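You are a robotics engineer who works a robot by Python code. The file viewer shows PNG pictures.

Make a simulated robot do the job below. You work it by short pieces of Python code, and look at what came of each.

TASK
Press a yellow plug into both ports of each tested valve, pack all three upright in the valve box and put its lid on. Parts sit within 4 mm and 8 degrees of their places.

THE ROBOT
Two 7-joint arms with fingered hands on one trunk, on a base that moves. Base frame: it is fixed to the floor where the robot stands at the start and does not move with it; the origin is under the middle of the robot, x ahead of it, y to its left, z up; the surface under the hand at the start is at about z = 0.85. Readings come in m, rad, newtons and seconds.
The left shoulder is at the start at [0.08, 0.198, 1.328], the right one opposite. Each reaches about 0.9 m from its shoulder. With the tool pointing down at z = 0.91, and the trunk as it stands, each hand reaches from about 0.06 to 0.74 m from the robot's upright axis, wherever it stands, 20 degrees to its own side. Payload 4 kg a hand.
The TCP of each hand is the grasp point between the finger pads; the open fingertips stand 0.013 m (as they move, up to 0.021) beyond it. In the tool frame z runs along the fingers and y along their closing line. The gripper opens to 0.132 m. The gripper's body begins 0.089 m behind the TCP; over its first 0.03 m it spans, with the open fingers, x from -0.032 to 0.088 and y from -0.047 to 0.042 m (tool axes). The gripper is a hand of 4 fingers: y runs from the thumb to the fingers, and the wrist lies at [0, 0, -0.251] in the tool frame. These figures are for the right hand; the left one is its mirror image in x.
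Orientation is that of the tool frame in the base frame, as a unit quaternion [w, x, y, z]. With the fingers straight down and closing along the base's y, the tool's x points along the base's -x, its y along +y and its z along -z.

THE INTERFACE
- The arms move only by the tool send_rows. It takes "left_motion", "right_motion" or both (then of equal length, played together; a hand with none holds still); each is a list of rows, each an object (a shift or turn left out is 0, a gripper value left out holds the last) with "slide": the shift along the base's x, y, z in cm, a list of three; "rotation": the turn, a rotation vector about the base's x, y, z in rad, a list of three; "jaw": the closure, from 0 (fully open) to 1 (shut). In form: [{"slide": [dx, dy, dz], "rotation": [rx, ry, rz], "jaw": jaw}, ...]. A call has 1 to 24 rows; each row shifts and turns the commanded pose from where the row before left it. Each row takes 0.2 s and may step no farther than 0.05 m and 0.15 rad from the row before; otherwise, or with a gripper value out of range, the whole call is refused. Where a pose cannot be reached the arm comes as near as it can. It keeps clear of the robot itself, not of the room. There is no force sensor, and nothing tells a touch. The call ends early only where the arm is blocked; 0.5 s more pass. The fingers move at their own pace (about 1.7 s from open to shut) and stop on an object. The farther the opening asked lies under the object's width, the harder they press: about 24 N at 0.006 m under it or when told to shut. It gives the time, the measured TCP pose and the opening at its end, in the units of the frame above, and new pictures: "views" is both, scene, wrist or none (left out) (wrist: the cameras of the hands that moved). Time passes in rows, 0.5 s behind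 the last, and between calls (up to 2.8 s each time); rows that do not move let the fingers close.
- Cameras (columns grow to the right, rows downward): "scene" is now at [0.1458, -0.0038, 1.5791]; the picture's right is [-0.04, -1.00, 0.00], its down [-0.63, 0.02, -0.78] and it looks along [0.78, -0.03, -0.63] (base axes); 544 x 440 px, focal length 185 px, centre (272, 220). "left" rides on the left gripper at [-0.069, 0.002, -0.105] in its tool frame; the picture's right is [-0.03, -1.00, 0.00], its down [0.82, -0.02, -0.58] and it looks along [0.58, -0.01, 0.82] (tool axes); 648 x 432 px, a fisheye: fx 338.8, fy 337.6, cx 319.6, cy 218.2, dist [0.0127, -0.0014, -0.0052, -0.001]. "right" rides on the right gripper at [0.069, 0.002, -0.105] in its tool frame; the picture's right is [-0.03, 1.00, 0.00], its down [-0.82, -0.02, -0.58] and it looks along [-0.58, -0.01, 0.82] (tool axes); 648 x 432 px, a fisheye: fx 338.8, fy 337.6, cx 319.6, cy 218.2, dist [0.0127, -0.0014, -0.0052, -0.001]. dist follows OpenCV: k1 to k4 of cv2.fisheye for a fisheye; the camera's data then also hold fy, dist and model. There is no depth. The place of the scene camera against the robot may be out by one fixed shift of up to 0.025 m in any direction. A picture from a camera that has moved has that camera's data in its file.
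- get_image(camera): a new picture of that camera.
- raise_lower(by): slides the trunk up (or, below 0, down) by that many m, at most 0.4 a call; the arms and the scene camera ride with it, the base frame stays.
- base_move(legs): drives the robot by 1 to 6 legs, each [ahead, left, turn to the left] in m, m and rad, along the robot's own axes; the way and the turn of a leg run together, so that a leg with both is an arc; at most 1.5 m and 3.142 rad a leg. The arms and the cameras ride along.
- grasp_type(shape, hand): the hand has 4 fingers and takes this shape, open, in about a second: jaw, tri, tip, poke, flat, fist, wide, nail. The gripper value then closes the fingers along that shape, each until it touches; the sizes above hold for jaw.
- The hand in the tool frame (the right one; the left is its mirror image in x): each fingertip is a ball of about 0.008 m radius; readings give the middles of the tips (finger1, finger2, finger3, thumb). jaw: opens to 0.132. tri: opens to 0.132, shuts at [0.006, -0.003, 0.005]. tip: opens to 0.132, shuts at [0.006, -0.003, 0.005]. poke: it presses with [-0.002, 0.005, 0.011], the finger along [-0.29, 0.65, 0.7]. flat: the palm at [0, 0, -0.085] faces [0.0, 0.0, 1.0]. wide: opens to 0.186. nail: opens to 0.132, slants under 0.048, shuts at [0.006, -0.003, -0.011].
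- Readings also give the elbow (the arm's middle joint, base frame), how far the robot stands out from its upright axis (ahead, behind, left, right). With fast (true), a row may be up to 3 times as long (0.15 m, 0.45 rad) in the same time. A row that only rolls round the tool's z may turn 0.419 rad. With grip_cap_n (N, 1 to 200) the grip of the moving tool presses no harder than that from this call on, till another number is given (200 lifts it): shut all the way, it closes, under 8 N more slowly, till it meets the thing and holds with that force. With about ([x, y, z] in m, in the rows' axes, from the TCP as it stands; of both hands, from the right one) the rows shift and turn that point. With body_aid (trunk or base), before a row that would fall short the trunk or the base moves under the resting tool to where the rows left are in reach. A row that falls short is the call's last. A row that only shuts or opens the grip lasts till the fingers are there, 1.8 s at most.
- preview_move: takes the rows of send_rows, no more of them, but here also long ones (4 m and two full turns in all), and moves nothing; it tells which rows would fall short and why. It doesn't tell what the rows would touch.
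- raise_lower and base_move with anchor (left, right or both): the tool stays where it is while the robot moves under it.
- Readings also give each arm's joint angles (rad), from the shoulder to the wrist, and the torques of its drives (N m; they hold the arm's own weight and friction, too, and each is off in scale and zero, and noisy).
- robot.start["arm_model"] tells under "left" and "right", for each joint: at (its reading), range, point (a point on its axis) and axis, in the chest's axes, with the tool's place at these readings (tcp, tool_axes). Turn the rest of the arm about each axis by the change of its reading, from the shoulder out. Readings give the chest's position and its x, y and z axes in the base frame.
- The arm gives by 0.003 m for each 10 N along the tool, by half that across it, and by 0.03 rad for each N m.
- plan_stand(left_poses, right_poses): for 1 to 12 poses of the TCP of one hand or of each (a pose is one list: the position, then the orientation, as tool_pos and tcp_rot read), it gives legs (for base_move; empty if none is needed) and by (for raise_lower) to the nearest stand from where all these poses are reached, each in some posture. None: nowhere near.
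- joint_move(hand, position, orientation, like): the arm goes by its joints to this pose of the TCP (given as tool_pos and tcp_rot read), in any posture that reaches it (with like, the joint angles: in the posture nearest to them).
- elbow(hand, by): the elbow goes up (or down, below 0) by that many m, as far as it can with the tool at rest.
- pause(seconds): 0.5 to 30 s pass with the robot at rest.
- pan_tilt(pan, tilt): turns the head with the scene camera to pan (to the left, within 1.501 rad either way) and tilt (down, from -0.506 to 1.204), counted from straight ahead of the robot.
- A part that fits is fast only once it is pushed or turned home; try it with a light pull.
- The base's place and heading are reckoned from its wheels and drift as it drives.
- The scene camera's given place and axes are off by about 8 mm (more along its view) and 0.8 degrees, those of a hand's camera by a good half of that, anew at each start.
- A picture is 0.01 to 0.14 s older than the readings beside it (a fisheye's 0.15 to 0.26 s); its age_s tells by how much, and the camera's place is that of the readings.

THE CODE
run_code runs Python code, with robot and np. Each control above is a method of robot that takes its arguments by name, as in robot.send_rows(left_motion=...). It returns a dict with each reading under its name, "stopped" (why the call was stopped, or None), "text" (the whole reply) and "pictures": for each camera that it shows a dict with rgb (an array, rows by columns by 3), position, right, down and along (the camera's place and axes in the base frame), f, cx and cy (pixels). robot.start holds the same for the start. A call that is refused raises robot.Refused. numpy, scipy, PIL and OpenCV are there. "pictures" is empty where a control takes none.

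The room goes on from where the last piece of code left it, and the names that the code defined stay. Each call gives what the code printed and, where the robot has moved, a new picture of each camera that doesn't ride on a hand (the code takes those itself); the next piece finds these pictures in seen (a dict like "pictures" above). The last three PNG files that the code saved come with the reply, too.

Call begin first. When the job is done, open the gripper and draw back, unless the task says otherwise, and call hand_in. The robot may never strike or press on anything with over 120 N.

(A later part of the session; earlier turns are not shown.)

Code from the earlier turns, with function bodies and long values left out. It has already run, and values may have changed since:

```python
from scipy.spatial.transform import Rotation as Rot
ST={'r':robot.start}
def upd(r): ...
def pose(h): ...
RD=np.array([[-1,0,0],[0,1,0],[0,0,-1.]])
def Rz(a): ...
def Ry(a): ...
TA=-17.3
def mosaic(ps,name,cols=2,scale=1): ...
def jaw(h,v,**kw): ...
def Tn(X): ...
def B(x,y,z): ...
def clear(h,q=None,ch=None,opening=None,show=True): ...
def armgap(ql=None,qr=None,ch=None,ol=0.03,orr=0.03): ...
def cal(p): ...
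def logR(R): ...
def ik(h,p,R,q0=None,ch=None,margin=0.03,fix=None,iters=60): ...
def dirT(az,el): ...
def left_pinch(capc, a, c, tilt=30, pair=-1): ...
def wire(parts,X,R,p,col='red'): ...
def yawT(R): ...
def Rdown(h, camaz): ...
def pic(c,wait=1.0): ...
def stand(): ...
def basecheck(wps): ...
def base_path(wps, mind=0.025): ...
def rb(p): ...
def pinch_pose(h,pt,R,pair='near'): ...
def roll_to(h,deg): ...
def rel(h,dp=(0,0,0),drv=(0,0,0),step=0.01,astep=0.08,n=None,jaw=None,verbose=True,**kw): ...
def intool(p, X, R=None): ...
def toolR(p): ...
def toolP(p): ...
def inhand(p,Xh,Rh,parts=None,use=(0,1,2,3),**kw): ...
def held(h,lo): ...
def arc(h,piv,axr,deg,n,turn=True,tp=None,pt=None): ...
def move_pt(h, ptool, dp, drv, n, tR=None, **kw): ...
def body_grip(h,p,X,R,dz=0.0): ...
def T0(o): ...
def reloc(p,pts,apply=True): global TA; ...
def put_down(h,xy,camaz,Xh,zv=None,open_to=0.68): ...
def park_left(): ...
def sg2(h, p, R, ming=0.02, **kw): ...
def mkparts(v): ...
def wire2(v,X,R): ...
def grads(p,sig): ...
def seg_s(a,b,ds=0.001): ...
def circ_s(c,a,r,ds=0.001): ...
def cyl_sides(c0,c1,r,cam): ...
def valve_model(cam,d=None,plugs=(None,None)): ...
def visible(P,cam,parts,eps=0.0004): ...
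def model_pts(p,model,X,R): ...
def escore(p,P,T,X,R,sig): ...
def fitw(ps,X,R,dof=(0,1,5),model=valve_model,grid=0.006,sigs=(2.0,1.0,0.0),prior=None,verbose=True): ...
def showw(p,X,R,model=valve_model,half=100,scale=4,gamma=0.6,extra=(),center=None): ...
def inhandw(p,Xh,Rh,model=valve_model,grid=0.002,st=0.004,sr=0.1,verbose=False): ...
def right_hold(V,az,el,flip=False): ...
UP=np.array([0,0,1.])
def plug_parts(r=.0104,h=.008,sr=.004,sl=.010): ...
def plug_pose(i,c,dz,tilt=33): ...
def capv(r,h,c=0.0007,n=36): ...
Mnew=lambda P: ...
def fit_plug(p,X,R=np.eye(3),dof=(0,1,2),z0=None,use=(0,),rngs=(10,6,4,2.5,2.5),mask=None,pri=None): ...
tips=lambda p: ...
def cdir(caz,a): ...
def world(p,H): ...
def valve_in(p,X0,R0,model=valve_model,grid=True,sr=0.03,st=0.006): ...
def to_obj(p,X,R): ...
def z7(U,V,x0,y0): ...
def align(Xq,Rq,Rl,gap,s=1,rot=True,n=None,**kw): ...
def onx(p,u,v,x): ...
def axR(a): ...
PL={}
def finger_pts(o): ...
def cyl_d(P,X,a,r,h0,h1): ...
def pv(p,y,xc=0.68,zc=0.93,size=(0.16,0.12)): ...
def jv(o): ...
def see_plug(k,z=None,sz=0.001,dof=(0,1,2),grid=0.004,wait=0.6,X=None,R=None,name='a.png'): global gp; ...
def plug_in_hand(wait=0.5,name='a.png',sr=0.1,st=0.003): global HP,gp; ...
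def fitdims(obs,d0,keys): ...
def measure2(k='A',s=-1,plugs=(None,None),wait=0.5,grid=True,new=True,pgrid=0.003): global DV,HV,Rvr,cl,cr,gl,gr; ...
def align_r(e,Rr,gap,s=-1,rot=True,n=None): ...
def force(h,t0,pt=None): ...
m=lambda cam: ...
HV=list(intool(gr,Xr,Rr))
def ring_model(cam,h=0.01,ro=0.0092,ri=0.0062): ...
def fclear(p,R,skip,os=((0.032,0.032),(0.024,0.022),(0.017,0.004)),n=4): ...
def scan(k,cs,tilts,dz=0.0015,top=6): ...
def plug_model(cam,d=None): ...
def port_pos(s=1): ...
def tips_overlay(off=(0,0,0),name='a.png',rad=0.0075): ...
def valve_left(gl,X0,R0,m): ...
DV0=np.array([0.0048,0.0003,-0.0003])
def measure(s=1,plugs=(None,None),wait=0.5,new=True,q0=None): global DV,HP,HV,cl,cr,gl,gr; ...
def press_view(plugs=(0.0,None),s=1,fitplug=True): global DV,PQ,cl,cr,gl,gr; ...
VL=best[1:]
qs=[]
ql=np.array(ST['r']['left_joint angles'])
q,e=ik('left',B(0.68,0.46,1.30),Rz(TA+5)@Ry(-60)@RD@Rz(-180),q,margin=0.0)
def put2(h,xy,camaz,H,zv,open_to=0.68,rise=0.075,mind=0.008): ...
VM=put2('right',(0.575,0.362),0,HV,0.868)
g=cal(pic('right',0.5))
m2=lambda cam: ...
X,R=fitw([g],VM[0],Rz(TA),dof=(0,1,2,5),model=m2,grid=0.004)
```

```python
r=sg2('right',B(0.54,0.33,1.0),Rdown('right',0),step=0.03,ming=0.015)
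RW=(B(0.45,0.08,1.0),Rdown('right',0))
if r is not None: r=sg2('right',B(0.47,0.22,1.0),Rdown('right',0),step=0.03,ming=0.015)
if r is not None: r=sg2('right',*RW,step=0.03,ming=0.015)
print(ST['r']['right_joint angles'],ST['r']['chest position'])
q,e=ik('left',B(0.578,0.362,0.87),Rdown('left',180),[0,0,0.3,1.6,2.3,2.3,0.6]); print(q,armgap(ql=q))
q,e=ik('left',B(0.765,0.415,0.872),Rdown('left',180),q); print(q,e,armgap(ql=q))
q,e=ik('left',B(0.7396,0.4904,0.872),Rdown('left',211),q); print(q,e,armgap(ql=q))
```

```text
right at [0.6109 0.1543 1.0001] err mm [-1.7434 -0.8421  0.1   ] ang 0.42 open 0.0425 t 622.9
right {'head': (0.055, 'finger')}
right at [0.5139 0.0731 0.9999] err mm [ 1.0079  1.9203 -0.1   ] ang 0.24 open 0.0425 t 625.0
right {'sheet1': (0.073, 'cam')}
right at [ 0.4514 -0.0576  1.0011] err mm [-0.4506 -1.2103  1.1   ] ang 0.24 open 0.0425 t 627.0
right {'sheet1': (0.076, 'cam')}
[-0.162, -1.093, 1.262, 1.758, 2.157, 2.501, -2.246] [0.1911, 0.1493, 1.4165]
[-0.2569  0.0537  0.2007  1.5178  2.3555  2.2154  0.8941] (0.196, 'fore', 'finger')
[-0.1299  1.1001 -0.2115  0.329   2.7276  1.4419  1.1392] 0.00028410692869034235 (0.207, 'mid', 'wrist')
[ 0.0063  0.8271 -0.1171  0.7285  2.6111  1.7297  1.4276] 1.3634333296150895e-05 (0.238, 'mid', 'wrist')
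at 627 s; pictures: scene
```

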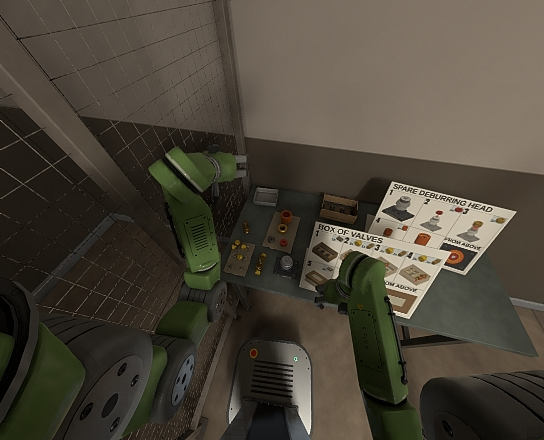

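```python
upd(robot.raise_lower(by=-0.06)); clear('right'); clear('left')
def see_valve(h,X,R,plugs=(None,None),zv=None,grid=0.008,name='a.png',wait=0.5):
    g=cal(pic(h,wait)); m=lambda cam:valve_model(cam,None,plugs); zv=(0.8678 if h=='left' else 0.870) if zv is None else zv; X=np.r_[X[:2],zv]
    X,R=fitw([g],X,R,dof=(0,1,5),model=m,grid=grid,verbose=False)
    X,R=fitw([g],X,R,dof=(0,1,2,5),model=m,grid=0,sigs=(0.7,0.0),prior=lambda X,R:0.003*((X[2]-zv)/0.002)**2)
    print('valve T',Tn(X),'az',(np.degrees(np.arctan2(R[1,0],R[0,0]))-TA).round(1),'in tool',(intool(g,X)*1000).round(1))
    mosaic([showw(g,X,R,m,110,3),showw(g,X,R,None,165,2)],name); return g,X,R
def down_on(h,g,X,R,zt=0.004,plugs=(None,None)):
    cam=R[:,0] if (toolR(g)[:,0]*(-1 if h=='left' else 1))@R[:,0]>0 else -R[:,0]
    Rt=Rdown(h,np.degrees(np.arctan2(cam[1],cam[0]))-TA); d=X-Rt@[0,0,zt]-toolP(g); drv=logR(Rt@toolR(g).T)
    rel(h,[d[0],d[1],0],drv,verbose=False); rel(h,[0,0,d[2]],step=0.012)
    return see_valve(h,X,R,plugs,grid=0.003)
PG=(-0.0002,-0.0002)
r=sg2('left',B(0.62,0.43,1.08),Rz(TA+5)@Ry(-30)@RD@Rz(-175),step=0.03)
jaw('left',jv(0.046),grip_cap_n=200)
if r is not None: r=sg2('left',B(0.579,0.362,0.945),Rdown('left',180),step=0.03)
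g,X,R=see_valve('left',X+DV0,R,PG)
```

```text
right {'sheet1': (0.051, 'cam')}
left {'fence': (0.078, 'wrist')}
left at [0.718  0.2285 1.0788] err mm [-0.9377  1.933  -1.2   ] ang 0.41 open 0.0435 t 630.0
left {}
left jaw 0.6515151515151516 open 0.0447 [[-0.0173, 0.0302, 0.0055], [0.0183, 0.0302, 0.0061], [0.0182, -0.0294, 0.0045], [-0.0193, -0.0307, 0.0053]]
left at [0.6634 0.1719 0.9454] err mm [ 3.9585 -2.0818  0.4   ] ang 0.59 open 0.045 t 632.5
left {'head': (0.042, 'finger')}
score 0.374
valve T [0.5749 0.3641 0.866 ] az -1.0 in tool [-7.1 -0.7 80.6]
at 633 s; pictures: scene, a.png
```

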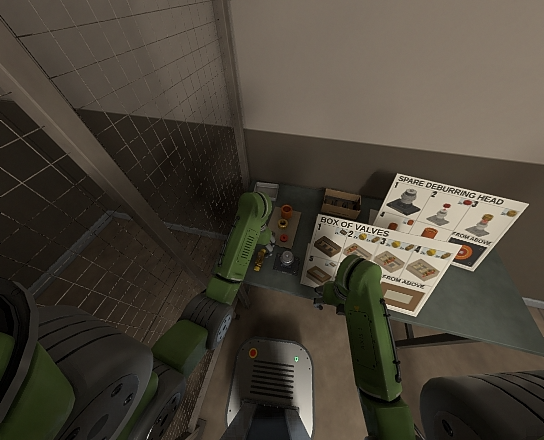

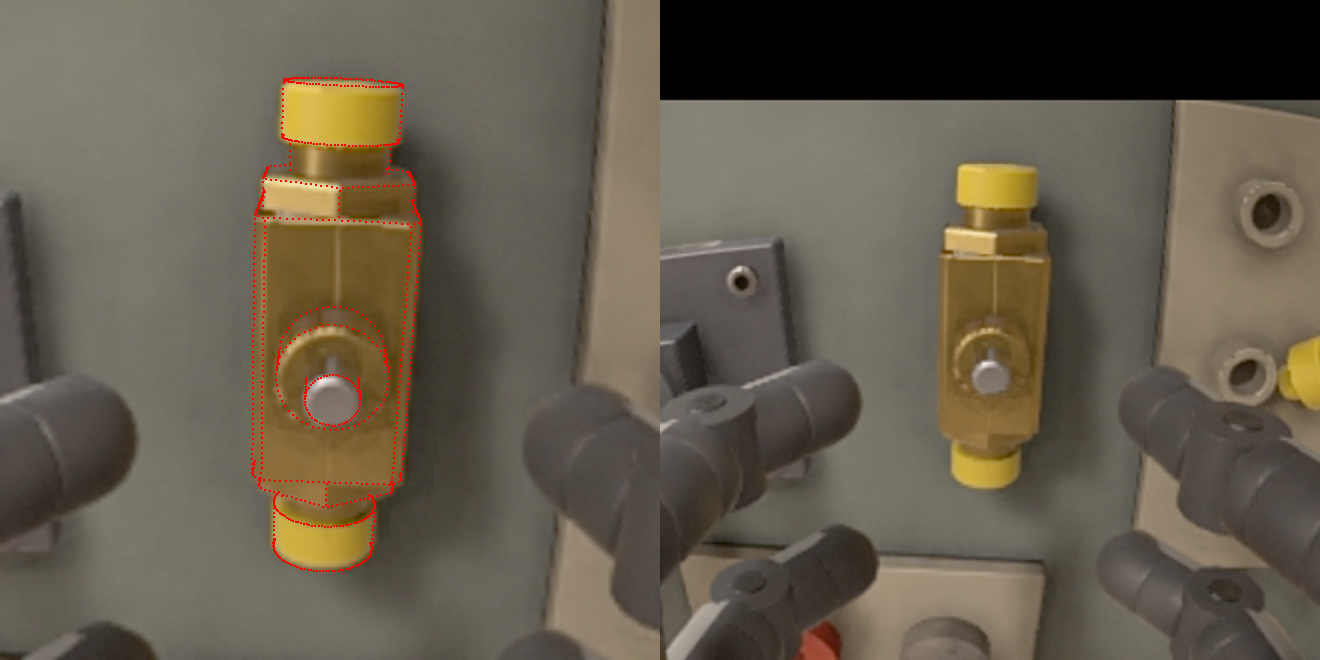

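```python
g,X,R=down_on('left',g,X,R,zt=0.006,plugs=PG)
def close_on(h,g,X,R,plugs,zt=0.006):
    e=intool(g,X)-[0,0,zt]
    if np.abs(e).max()>0.001 and np.abs(e).max()<0.006: rel(h,toolR(g)@e,n=2)
    jaw(h,1.0,grip_cap_n=200); upd(robot.pause(seconds=0.5))
    rel(h,[0,0,0.006],n=3)
    g=cal(pic(h,0.5)); m=lambda cam:valve_model(cam,None,plugs); Rh=toolR(g).T@R
    X,R=valve_in(g,*world(g,[np.array([0,0,zt]),Rh]),model=m); H=list(intool(g,X,R)); print('in hand',(H[0]*1000).round(1),H[1].round(3).tolist(),g['r'][h+'_opening'],g['r'][h+'_fingertips'])
    mosaic([showw(g,X,R,m,130,2.5),showw(g,X,R,None,130,2.5)],'b.png'); return H
HL=close_on('left',g,X,R,PG)
```

```text
left T [0.5732 0.3612 0.8704] moved-cmd mm [-1.9 -0.1 -1.2] open 0.045 t 635.6
score 0.379
valve T [0.5761 0.3625 0.8657] az -1.0 in tool [ 2.4 -1.7  5.3]
left T [0.5757 0.3637 0.8728] moved-cmd mm [0.5 0.7 1.4] open 0.045 t 636.8
left jaw 1.0 open 0.0229 [[-0.0179, 0.0189, 0.0046], [0.0177, 0.0186, 0.0051], [0.0186, -0.0182, 0.0054], [-0.0184, -0.0178, 0.0053]]
left T [0.5774 0.3637 0.8771] moved-cmd mm [ 1.9  1.  -0.3] open 0.0229 t 640.0
score 0.382
in hand [-0.4  0.2  5.7] [[1.0, -0.014, 0.01], [-0.014, -1.0, 0.017], [0.01, -0.017, -1.0]] 0.0229 [[-0.0179, 0.0189, 0.0046], [0.0177, 0.0186, 0.0051], [0.0186, -0.0182, 0.0054], [-0.0184, -0.0178, 0.0053]]
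at 640 s; pictures: scene, a.png, b.png
```

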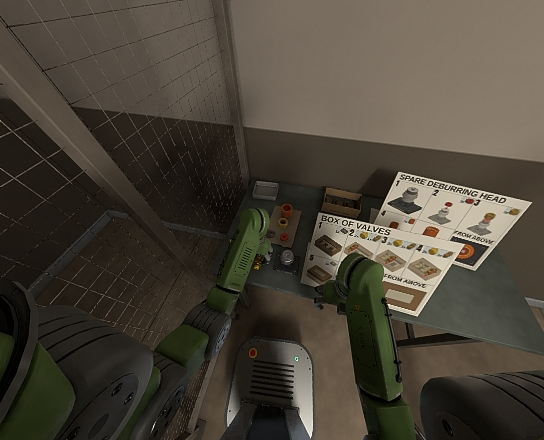

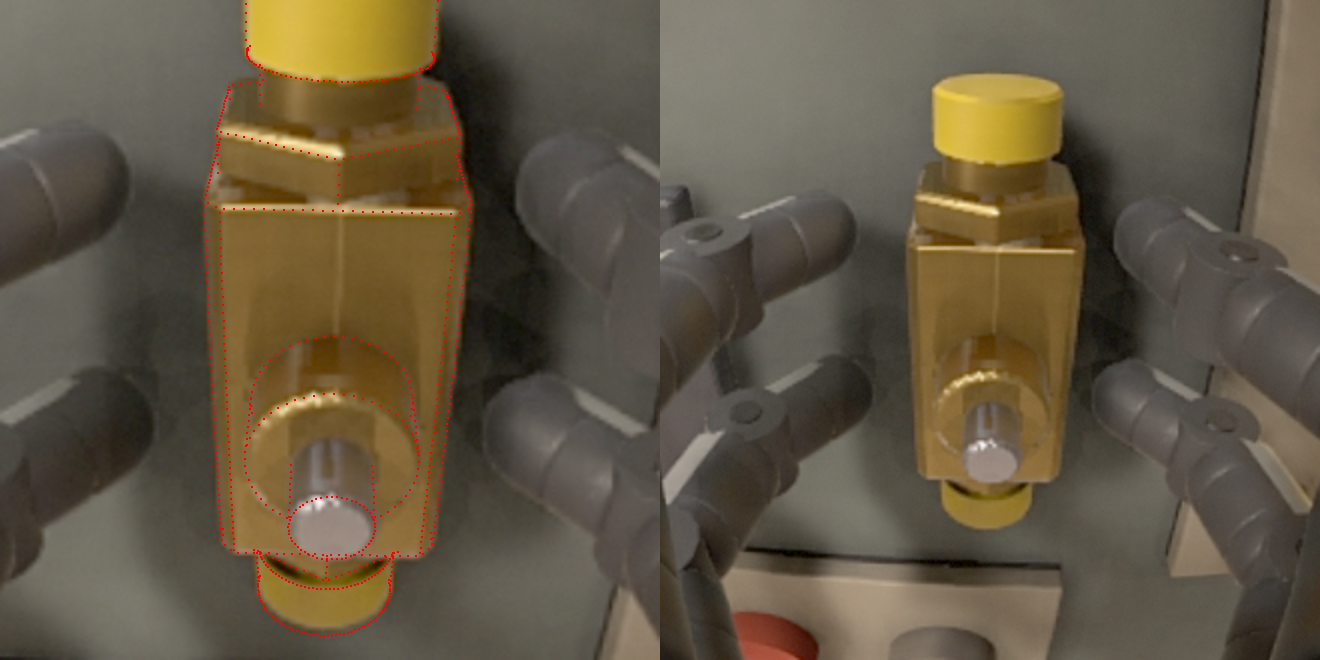

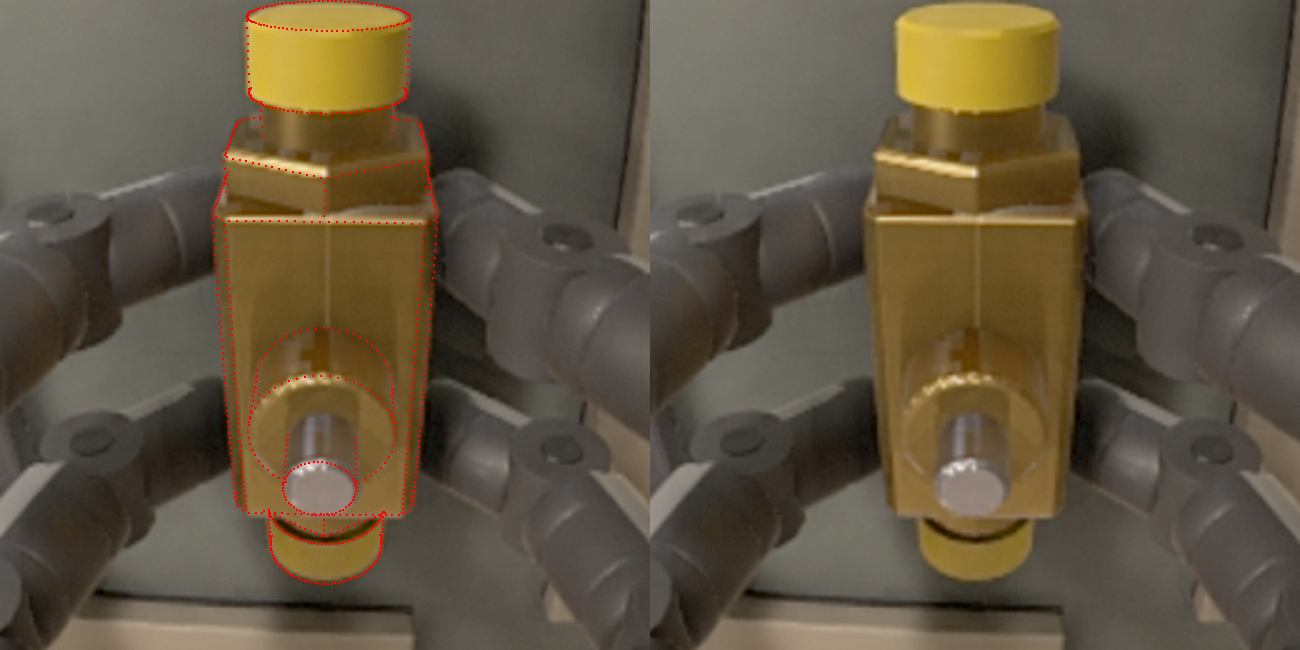

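```python
rel('left',[0,0,0.027],step=0.009); held('left',0.02)
r=sg2('left',B(0.67,0.40,0.908),Rdown('left',180),step=0.012)
if r is not None and held('left',0.02):
    VM=put2('left',(0.765,0.414),180,HL,0.8672,open_to=jv(0.040))
    g,X,R=see_valve('left',*VM,PG); VM=(X,R)
```

```text
left T [0.5776 0.3639 0.9039] moved-cmd mm [ 1.7 -0.8 -0.4] open 0.0229 t 641.4
left at [0.757  0.1823 0.9085] err mm [-0.6474 -0.6602  0.5   ] ang 0.64 open 0.0229 t 643.7
left {}
left at [0.8514 0.1689 0.9102] err mm [-1.4852  0.8434  2.2528] ang 0.39 open 0.0229 t 646.0
left {'orange': (0.067, 'finger'), 'ring': (0.057, 'finger')}
left at [0.8533 0.1692 0.8794] err mm [0.4148 1.1434 0.4528] ang 0.57 open 0.0229 t 647.2
left {'orange': (0.054, 'finger'), 'ring': (0.042, 'finger')}
 z 0.8704 [-0.6  0.   0.6]
 z 0.8676 [-0.3 -0.4  0.2]
 z 0.8671 [-0.6 -0.1  0.4]
 z 0.8666 [-0.8  1.1  3.9]
left jaw 0.696969696969697 open 0.0406 [[-0.0174, 0.0284, 0.0052], [0.0176, 0.0272, 0.0052], [0.0185, -0.0276, 0.0044], [-0.0186, -0.0278, 0.0054]]
left T [0.7659 0.4143 0.9469] moved-cmd mm [-0.1 -0.5  0.5] open 0.0407 t 652.9
score 0.363
valve T [0.7661 0.4138 0.8655] az 0.9 in tool [-1.1 -1.1 79. ]
at 653 s; pictures: scene, a.png
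```

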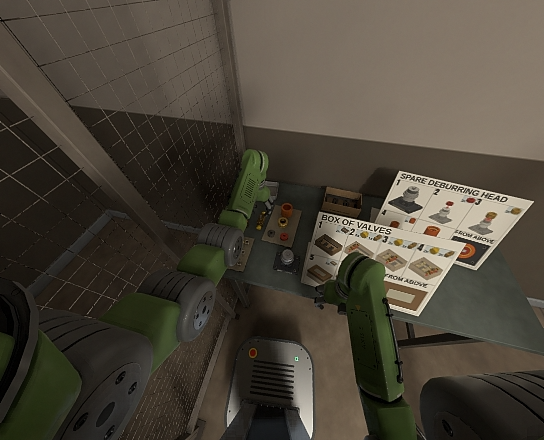

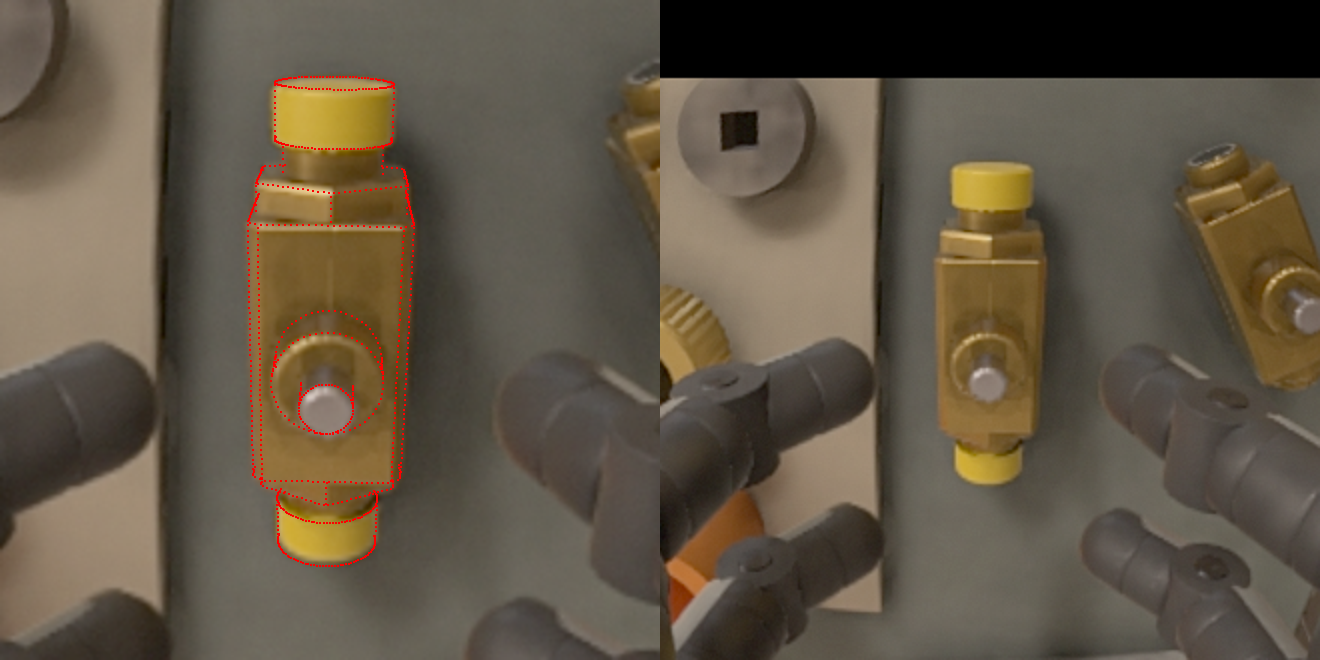

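```python
for c in (170,185,200,215,230,300,330,0):
    q=np.array([-0.26,0.05,0.2,1.52,2.35,2.2,np.clip(np.radians(c-130),-2.8,2.8) if c>100 else -2.3]); out=[]
    for tilt in (0,15,30,45,55,65,75,85):
        p,R=left_pinch(B(0.57,0.362,0.8635),UP,dirT(c,0),tilt); q,e=ik('left',p,R,q,margin=0.03)
        cl_=clear('left',q,opening=0.03,show=False); k=min(cl_,key=lambda k:cl_[k][0])
        out.append('%d:%s'%(tilt,'X' if e>3e-4 else '%s %.0f j5 %.2f j6 %.2f'%(k[:4],cl_[k][0]*1000,q[4],q[5])))
    print(c,' | '.join(out))
```

```text
170 0:head 25 j5 2.18 j6 2.47 | 15:head 25 j5 2.44 j6 2.10 | 30:head 31 j5 2.69 j6 1.65 | 45:X | 55:X | 65:X | 75:X | 85:tabl -5 j5 2.67 j6 -0.40
185 0:head 31 j5 2.18 j6 2.47 | 15:head 31 j5 2.36 j6 2.11 | 30:head 30 j5 2.49 j6 1.68 | 45:head 32 j5 2.53 j6 1.20 | 55:tabl 24 j5 2.42 j6 0.89 | 65:tabl 12 j5 2.12 j6 0.66 | 75:X | 85:X
200 0:head 32 j5 2.18 j6 2.47 | 15:head 30 j5 2.27 j6 2.14 | 30:head 28 j5 2.29 j6 1.78 | 45:head 28 j5 2.18 j6 1.43 | 55:tabl 20 j5 2.00 j6 1.26 | 65:tabl 6 j5 1.74 j6 1.18 | 75:tabl -0 j5 1.44 j6 1.19 | 85:X
215 0:head 38 j5 2.17 j6 2.48 | 15:head 30 j5 2.17 j6 2.20 | 30:head 25 j5 2.09 j6 1.93 | 45:head 21 j5 1.92 j6 1.71 | 55:tabl 14 j5 1.74 j6 1.63 | 65:tabl -6 j5 1.54 j6 1.60 | 75:tabl -15 j5 1.32 j6 1.63 | 85:tabl -20 j5 1.10 j6 1.70
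230 0:head 47 j5 2.17 j6 2.48 | 15:head 35 j5 2.07 j6 2.28 | 30:head 21 j5 1.92 j6 2.10 | 45:head 13 j5 1.71 j6 1.99 | 55:head 10 j5 1.54 j6 1.95 | 65:tabl -9 j5 1.37 j6 1.95 | 75:tabl -25 j5 1.19 j6 1.99 | 85:tabl -25 j5 1.00 j6 2.05
300 0:head 31 j5 2.14 j6 2.52 | 15:head 6 j5 1.72 j6 2.76 | 30:head -10 j5 1.50 j6 2.82 | 45:head -14 j5 1.37 j6 2.82 | 55:head -27 j5 1.32 j6 2.82 | 65:X | 75:X | 85:X
330 0:X | 15:X | 30:X | 45:X | 55:X | 65:X | 75:X | 85:X
0 0:head 32 j5 2.14 j6 2.52 | 15:head 30 j5 1.92 j6 2.82 | 30:head 29 j5 1.92 j6 2.83 | 45:head 29 j5 1.95 j6 2.82 | 55:X | 65:X | 75:X | 85:X
at 653 s; pictures: none, as the robot has not moved
```

```python
r=sg2('left',np.r_[VL[0][:2],0.945],Rdown('left',211),step=0.02)
g,X,R=see_valve('left',*VL,name='c.png')
g,X,R=down_on('left',g,X,R,zt=0.006)
```

```text
left at [0.8505 0.2496 0.9421] err mm [-0.6399  1.2271 -2.9   ] ang 0.41 open 0.0407 t 654.8
left {'fence': (0.038, 'wrist')}
score 0.307
valve T [0.7416 0.4905 0.8677] az 31.7 in tool [ 2.4  2.  74.5]
left T [0.7415 0.4906 0.875 ] moved-cmd mm [-0.4  0.7  1.6] open 0.0407 t 657.4
score 0.319
valve T [0.742  0.4901 0.8648] az 32.0 in tool [1.1 0.2 9.3]
at 658 s; pictures: scene, c.png, a.png
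```

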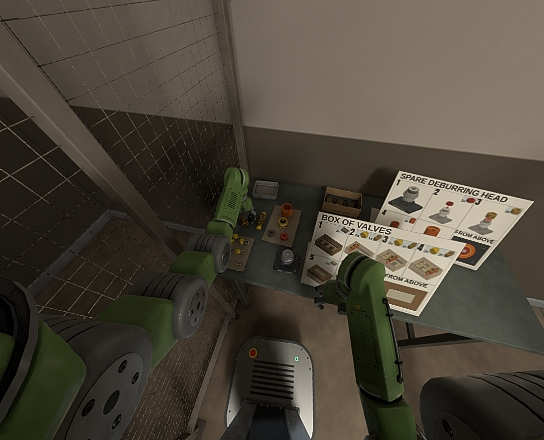

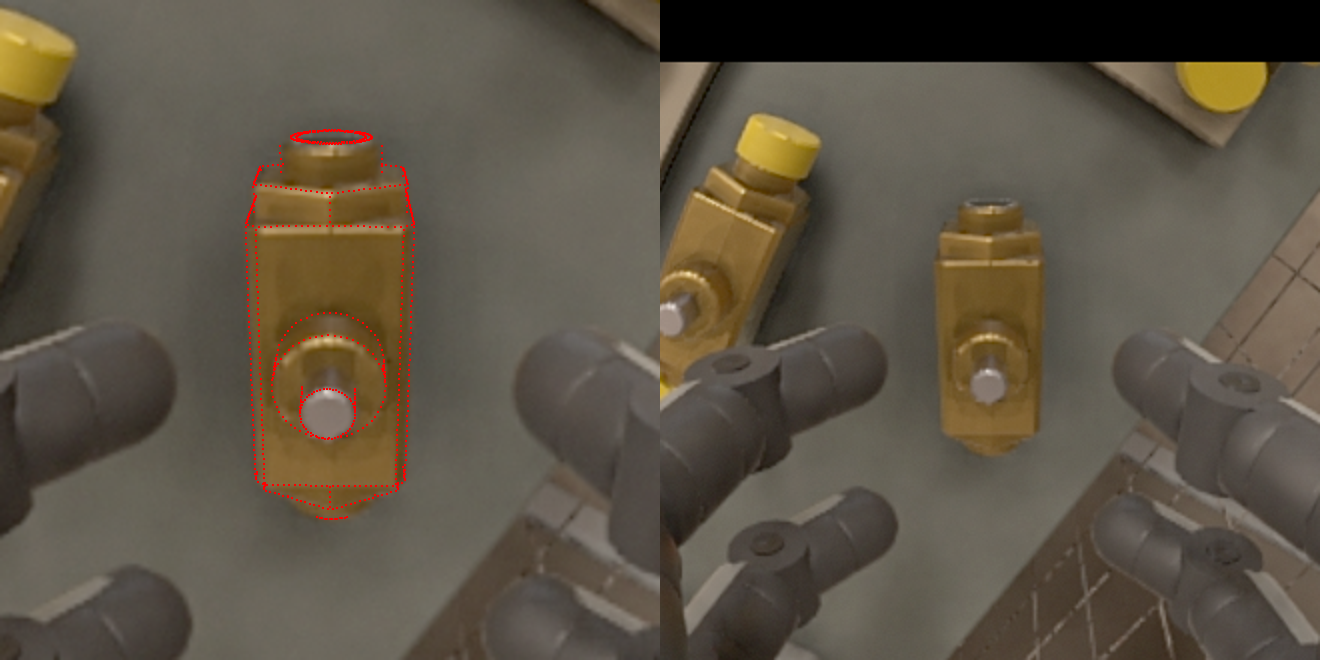

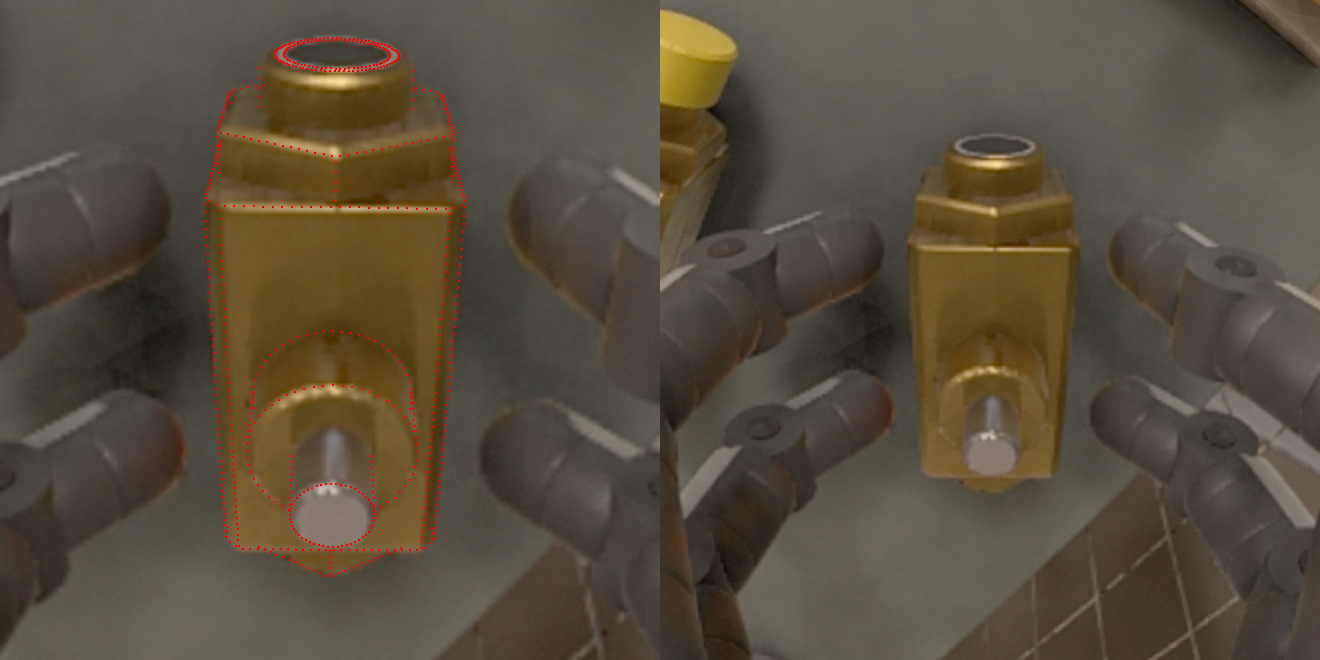

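```python
NP=(None,None)
HL=close_on('left',g,X,R,NP)
if held('left',0.02):
    rel('left',[0,0,0.05],step=0.01)
    r=sg2('left',B(0.70,0.41,0.928),Rdown('left',195),step=0.012,astep=0.06)
    if r is not None and held('left',0.02): r=sg2('left',B(0.64,0.372,0.915),Rdown('left',180),step=0.012,astep=0.06)
    if r is not None and held('left',0.02):
        VL=put2('left',(0.575,0.362),180,HL,0.8672,open_to=jv(0.044))
        g,X,R=see_valve('left',*VL,NP); VL=(X,R)
```

```text
left T [0.7434 0.4896 0.8703] moved-cmd mm [ 0.2 -0.9 -1.7] open 0.0407 t 658.5
left jaw 1.0 open 0.0245 [[-0.0177, 0.019, 0.0038], [0.0181, 0.0177, 0.0053], [0.0179, -0.019, 0.0045], [-0.0194, -0.0188, 0.0049]]
left T [0.7448 0.4911 0.8771] moved-cmd mm [1.9 0.9 1.3] open 0.0244 t 661.5
score 0.354
in hand [-0.5 -0.5  4.3] [[1.0, -0.007, -0.007], [-0.007, -1.0, -0.009], [-0.007, 0.009, -1.0]] 0.0244 [[-0.0177, 0.019, 0.0038], [0.0181, 0.0177, 0.0053], [0.0179, -0.019, 0.0045], [-0.0194, -0.0188, 0.0049]]
left T [0.7429 0.4897 0.9262] moved-cmd mm [-1.9 -0.8 -0.7] open 0.0244 t 663.3
left at [0.7906 0.1843 0.9283] err mm [1.3346 0.7912 0.3   ] ang 0.23 open 0.0244 t 665.3
left {'ring': (0.075, 'finger')}
left at [0.7193 0.1638 0.9157] err mm [-1.3344 -1.4391  0.7   ] ang 0.33 open 0.0246 t 667.3
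left {'head': (0.049, 'finger')}
left at [0.6566 0.1765 0.906 ] err mm [ 0.6037  1.9758 -0.4432] ang 0.59 open 0.0246 t 668.9
left {'head': (0.031, 'finger')}
left at [0.6567 0.1733 0.879 ] err mm [ 0.7037 -1.2242  1.5568] ang 0.28 open 0.0247 t 670.2
left {'head': (0.027, 'finger')}
 z 0.8718 [-0.5 -0.3 -0.7]
 z 0.8704 [-1.1 -0.6 -0.4]
 z 0.868 [-1.  -0.2  0. ]
 z 0.866 [-2.9  1.   3.6]
left jaw 0.6666666666666667 open 0.0448 [[-0.0173, 0.029, 0.0042], [0.0184, 0.0296, 0.0052], [0.0186, -0.0299, 0.0053], [-0.0179, -0.03, 0.0056]]
left T [0.5751 0.361  0.9445] moved-cmd mm [-0.3  0.9  0.4] open 0.0449 t 676.3
score 0.324
valve T [0.5739 0.3601 0.866 ] az 0.8 in tool [ 0.2 -0.2 77. ]
at 677 s; pictures: scene, b.png, a.png
```

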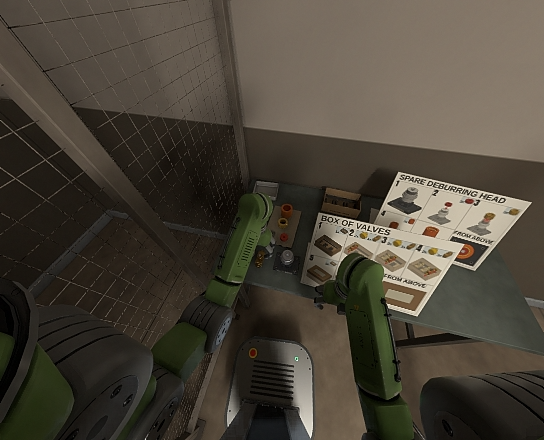

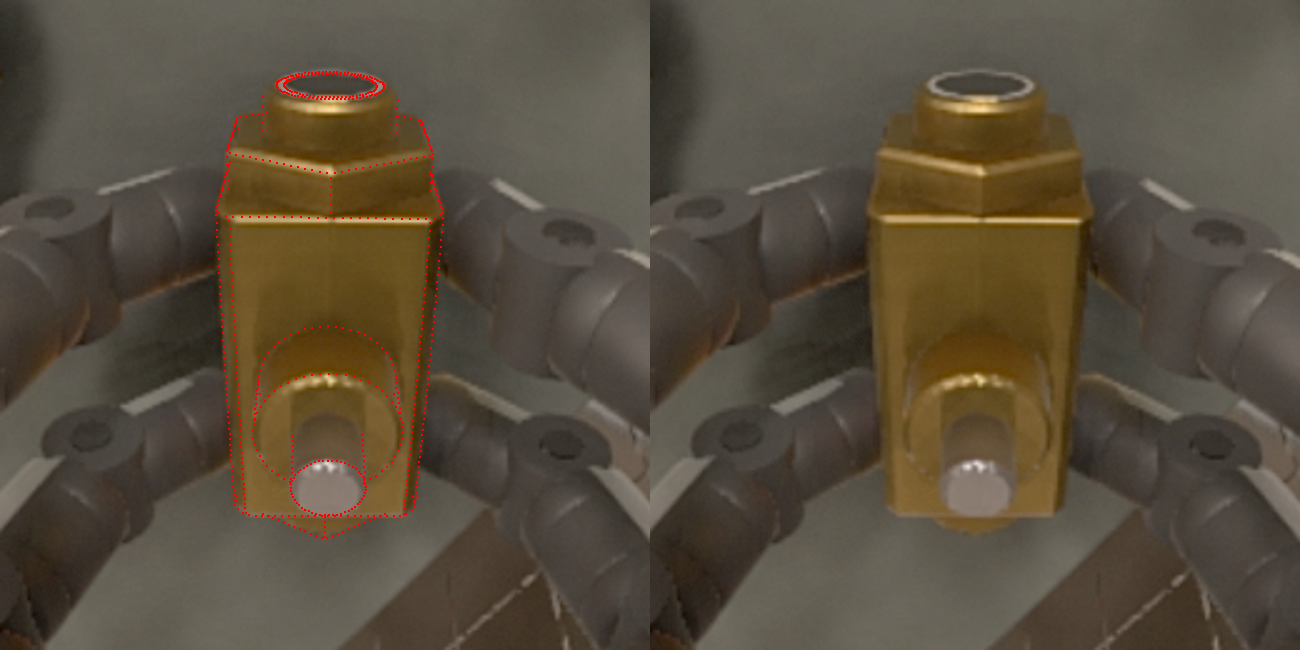

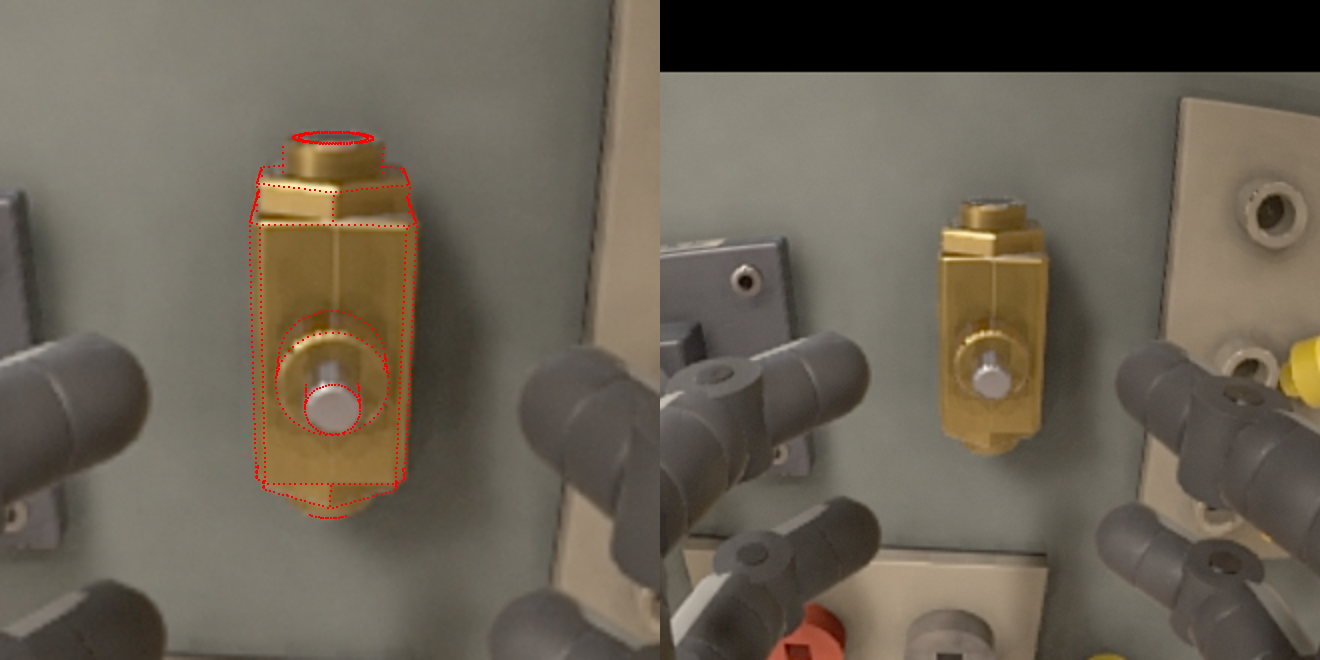

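```python
upd(robot.raise_lower(by=0.06)); print(ST['r']['chest position'])
park_left()
r=sg2('right',B(0.47,0.22,1.0),Rdown('right',0),step=0.03,ming=0.015)
if r is not None: r=sg2('right',B(0.54,0.33,1.0),Rdown('right',0),step=0.03,ming=0.015)
if r is not None: r=sg2('right',B(0.572,0.359,0.945),Rdown('right',0),step=0.02,ming=0.015)
g,X,R=see_valve('right',VL[0]-DV0,Rz(TA),NP,name='c.png')
g,X,R=down_on('right',g,X,R,zt=0.004)
```

```text
[0.1917, 0.1478, 1.4268]
left at [0.707  0.2524 1.1207] err mm [1.1484 0.758  0.7   ] ang 0.18 open 0.0449 t 679.6
left {'fence': (0.078, 'wrist')}
left at [0.7836 0.2362 1.2978] err mm [-1.5709 -1.0046 -2.2   ] ang 0.21 open 0.0449 t 681.1
left {'fence': (0.077, 'wrist')}
right at [0.5122 0.0709 1.002 ] err mm [-0.6921 -0.2797  2.    ] ang 0.55 open 0.0425 t 682.7
right {'sheet1': (0.073, 'cam')}
right at [0.6135 0.1551 0.9983] err mm [ 0.8566 -0.0421 -1.7   ] ang 0.23 open 0.0425 t 684.8
right {'head': (0.051, 'finger')}
right at [0.65   0.1736 0.9434] err mm [-1.8642  0.3822 -1.6   ] ang 0.26 open 0.0425 t 686.2
right {'head': (0.037, 'finger')}
score 0.365
valve T [0.5737 0.3623 0.8702] az 1.3 in tool [ 1.4 -1.7 75.6]
right T [0.5737 0.3586 0.872 ] moved-cmd mm [ 0.4 -2.4 -1.2] open 0.0425 t 688.8
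score 0.422
valve T [0.5734 0.3605 0.8708] az 0.3 in tool [ 0.8 -1.9  3. ]
at 689 s; pictures: scene, c.png, a.png
```

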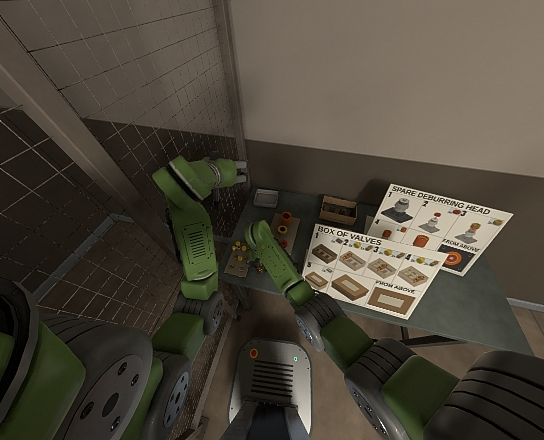

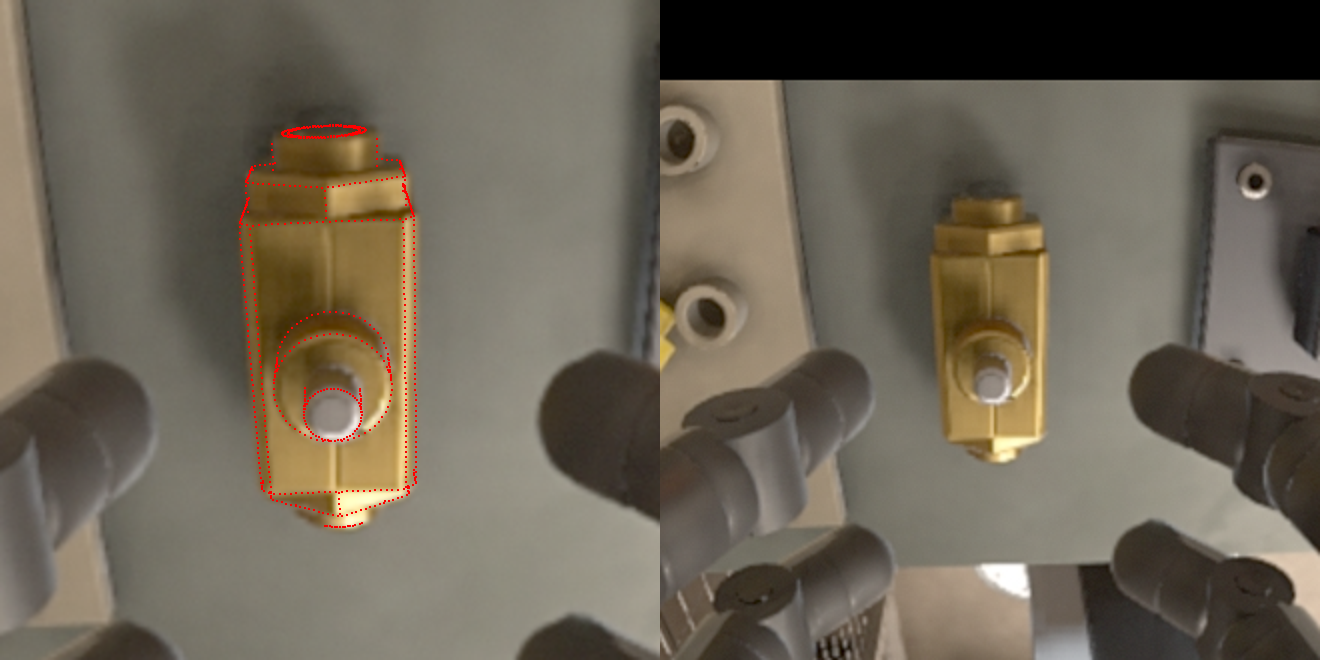

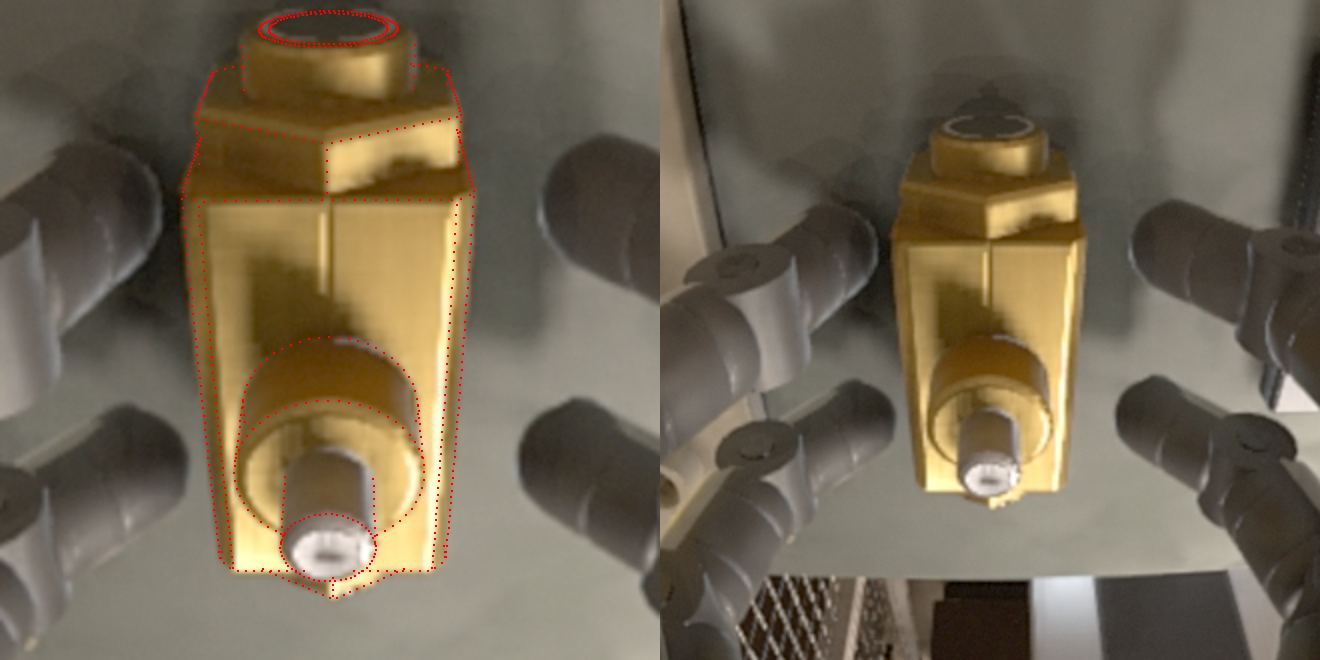

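```python
HV=close_on('right',g,X,R,NP,zt=0.004)
RW2=(B(0.515,0.19,0.985),Rdown('right',40))
if held('right',0.02):
    r=sg2('right',B(0.56,0.35,0.985),Rdown('right',15),step=0.012,ming=0.015)
    if r is not None and held('right',0.02): r=sg2('right',*RW2,step=0.012,ming=0.015); held('right',0.02)
ql=np.array([0.0,0.1,0.2,1.5,2.3,2.2,0.0])
for c,tilt in ((200,3),(200,30),(200,58),(190,58),(180,58)):
    p,R=left_pinch(B(0.565,0.37,0.8635),UP,dirT(c,0),tilt); ql,e=ik('left',p,R,ql,margin=0.03); print(c,tilt,round(e,4),armgap(ql=ql),ql.round(2))
X3,R3=PL['3']
for c in (126,136,146):
  for tilt in (5,10,15,20):
    p,R=left_pinch(X3,UP,dirT(c,0),tilt); q,e=ik('left',p,R,[0.0,0.1,0.2,1.5,2.3,2.2,0.0],margin=0.03); print(c,tilt,fclear(p,R,'3'),round(e,4),clear('left',q,opening=0.032,show=False)['fence'])
```

```text
right T [0.5734 0.3606 0.8739] moved-cmd mm [-1.   0.5  0.7] open 0.0425 t 690.0
right jaw 1.0 open 0.0244 [[0.0177, 0.0191, 0.0039], [-0.0175, 0.0193, 0.0039], [-0.0174, -0.0195, 0.0049], [0.0182, -0.0182, 0.0028]]
right T [0.5733 0.361  0.8798] moved-cmd mm [0.  0.9 0.4] open 0.0244 t 694.1
score 0.413
in hand [0.1 1.  4. ] [[1.0, 0.02, -0.007], [0.02, -1.0, -0.005], [-0.008, 0.005, -1.0]] 0.0244 [[0.0177, 0.0191, 0.0039], [-0.0175, 0.0193, 0.0039], [-0.0174, -0.0195, 0.0049], [0.0182, -0.0182, 0.0028]]
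right at [0.637  0.1692 0.9863] err mm [-0.7183  0.9718  1.3   ] ang 0.27 open 0.0244 t 696.8
right {'head': (0.06, 'finger')}
right at [0.5473 0.0282 0.9841] err mm [ 0.4683 -0.8714 -0.9   ] ang 0.12 open 0.0244 t 700.2
right {'sheet1': (0.018, 'finger'), 'head': (0.056, 'finger')}
200 3 0.0 (0.055, 'wrist', 'cam') [-0.24  0.08  0.09  1.59  2.4   2.11  1.29]
200 30 0.0 (0.045, 'wrist', 'palm') [-0.42 -0.19  0.01  1.88  2.39  1.51  1.78]
200 58 0.0 (0.064, 'wrist', 'finger') [-0.68 -0.3  -0.13  1.83  1.87  1.06  2.61]
190 58 0.0 (0.087, 'wrist2', 'finger') [-0.55 -0.36 -0.13  1.88  2.08  0.75  2.46]
180 58 0.0 (0.101, 'palm', 'finger') [-0.36 -0.4  -0.12  1.9   2.56  0.47  2.  ]
126 5 {'p1': -5.0, 'ring': -0.1, 'board': 2.8, 'table': 8.8} 0.0 (0.054, 'cam')
126 10 {'p1': -3.3, 'ring': 2.5, 'board': 2.8, 'table': 8.8} 0.0 (0.047, 'cam')
126 15 {'p1': -1.5, 'board': 2.8, 'ring': 2.8, 'table': 8.8} 0.0 (0.029, 'wrist')
126 20 {'p1': 0.8, 'board': 2.8, 'ring': 2.8, 'table': 8.8} 0.0 (0.011, 'wrist')
136 5 {'p1': -8.7, 'ring': -0.5, 'board': 2.8, 'table': 8.8} 0.0 (0.061, 'cam')
136 10 {'p1': -6.5, 'ring': -0.5, 'board': 2.8, 'table': 8.8} 0.0 (0.05, 'wrist')
136 15 {'p1': -5.8, 'ring': -0.5, 'board': 2.8, 'table': 8.8} 0.0 (0.035, 'wrist')
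136 20 {'p1': -3.1, 'ring': -0.5, 'board': 2.8, 'table': 8.8} 0.0 (0.019, 'wrist')
146 5 {'p1': -9.7, 'ring': -4.2, 'board': 2.8, 'table': 8.8} 0.0 (0.066, 'wrist')
146 10 {'p1': -9.3, 'ring': -4.2, 'board': 2.8, 'table': 8.8} 0.0 (0.054, 'wrist')
146 15 {'p1': -6.3, 'ring': -4.2, 'board': 2.8, 'table': 8.8} 0.0 (0.041, 'wrist')
146 20 {'ring': -4.2, 'p1': -3.3, 'board': 2.8, 'table': 8.8} 0.0 (0.029, 'wrist')
at 700 s; pictures: scene, b.png
```

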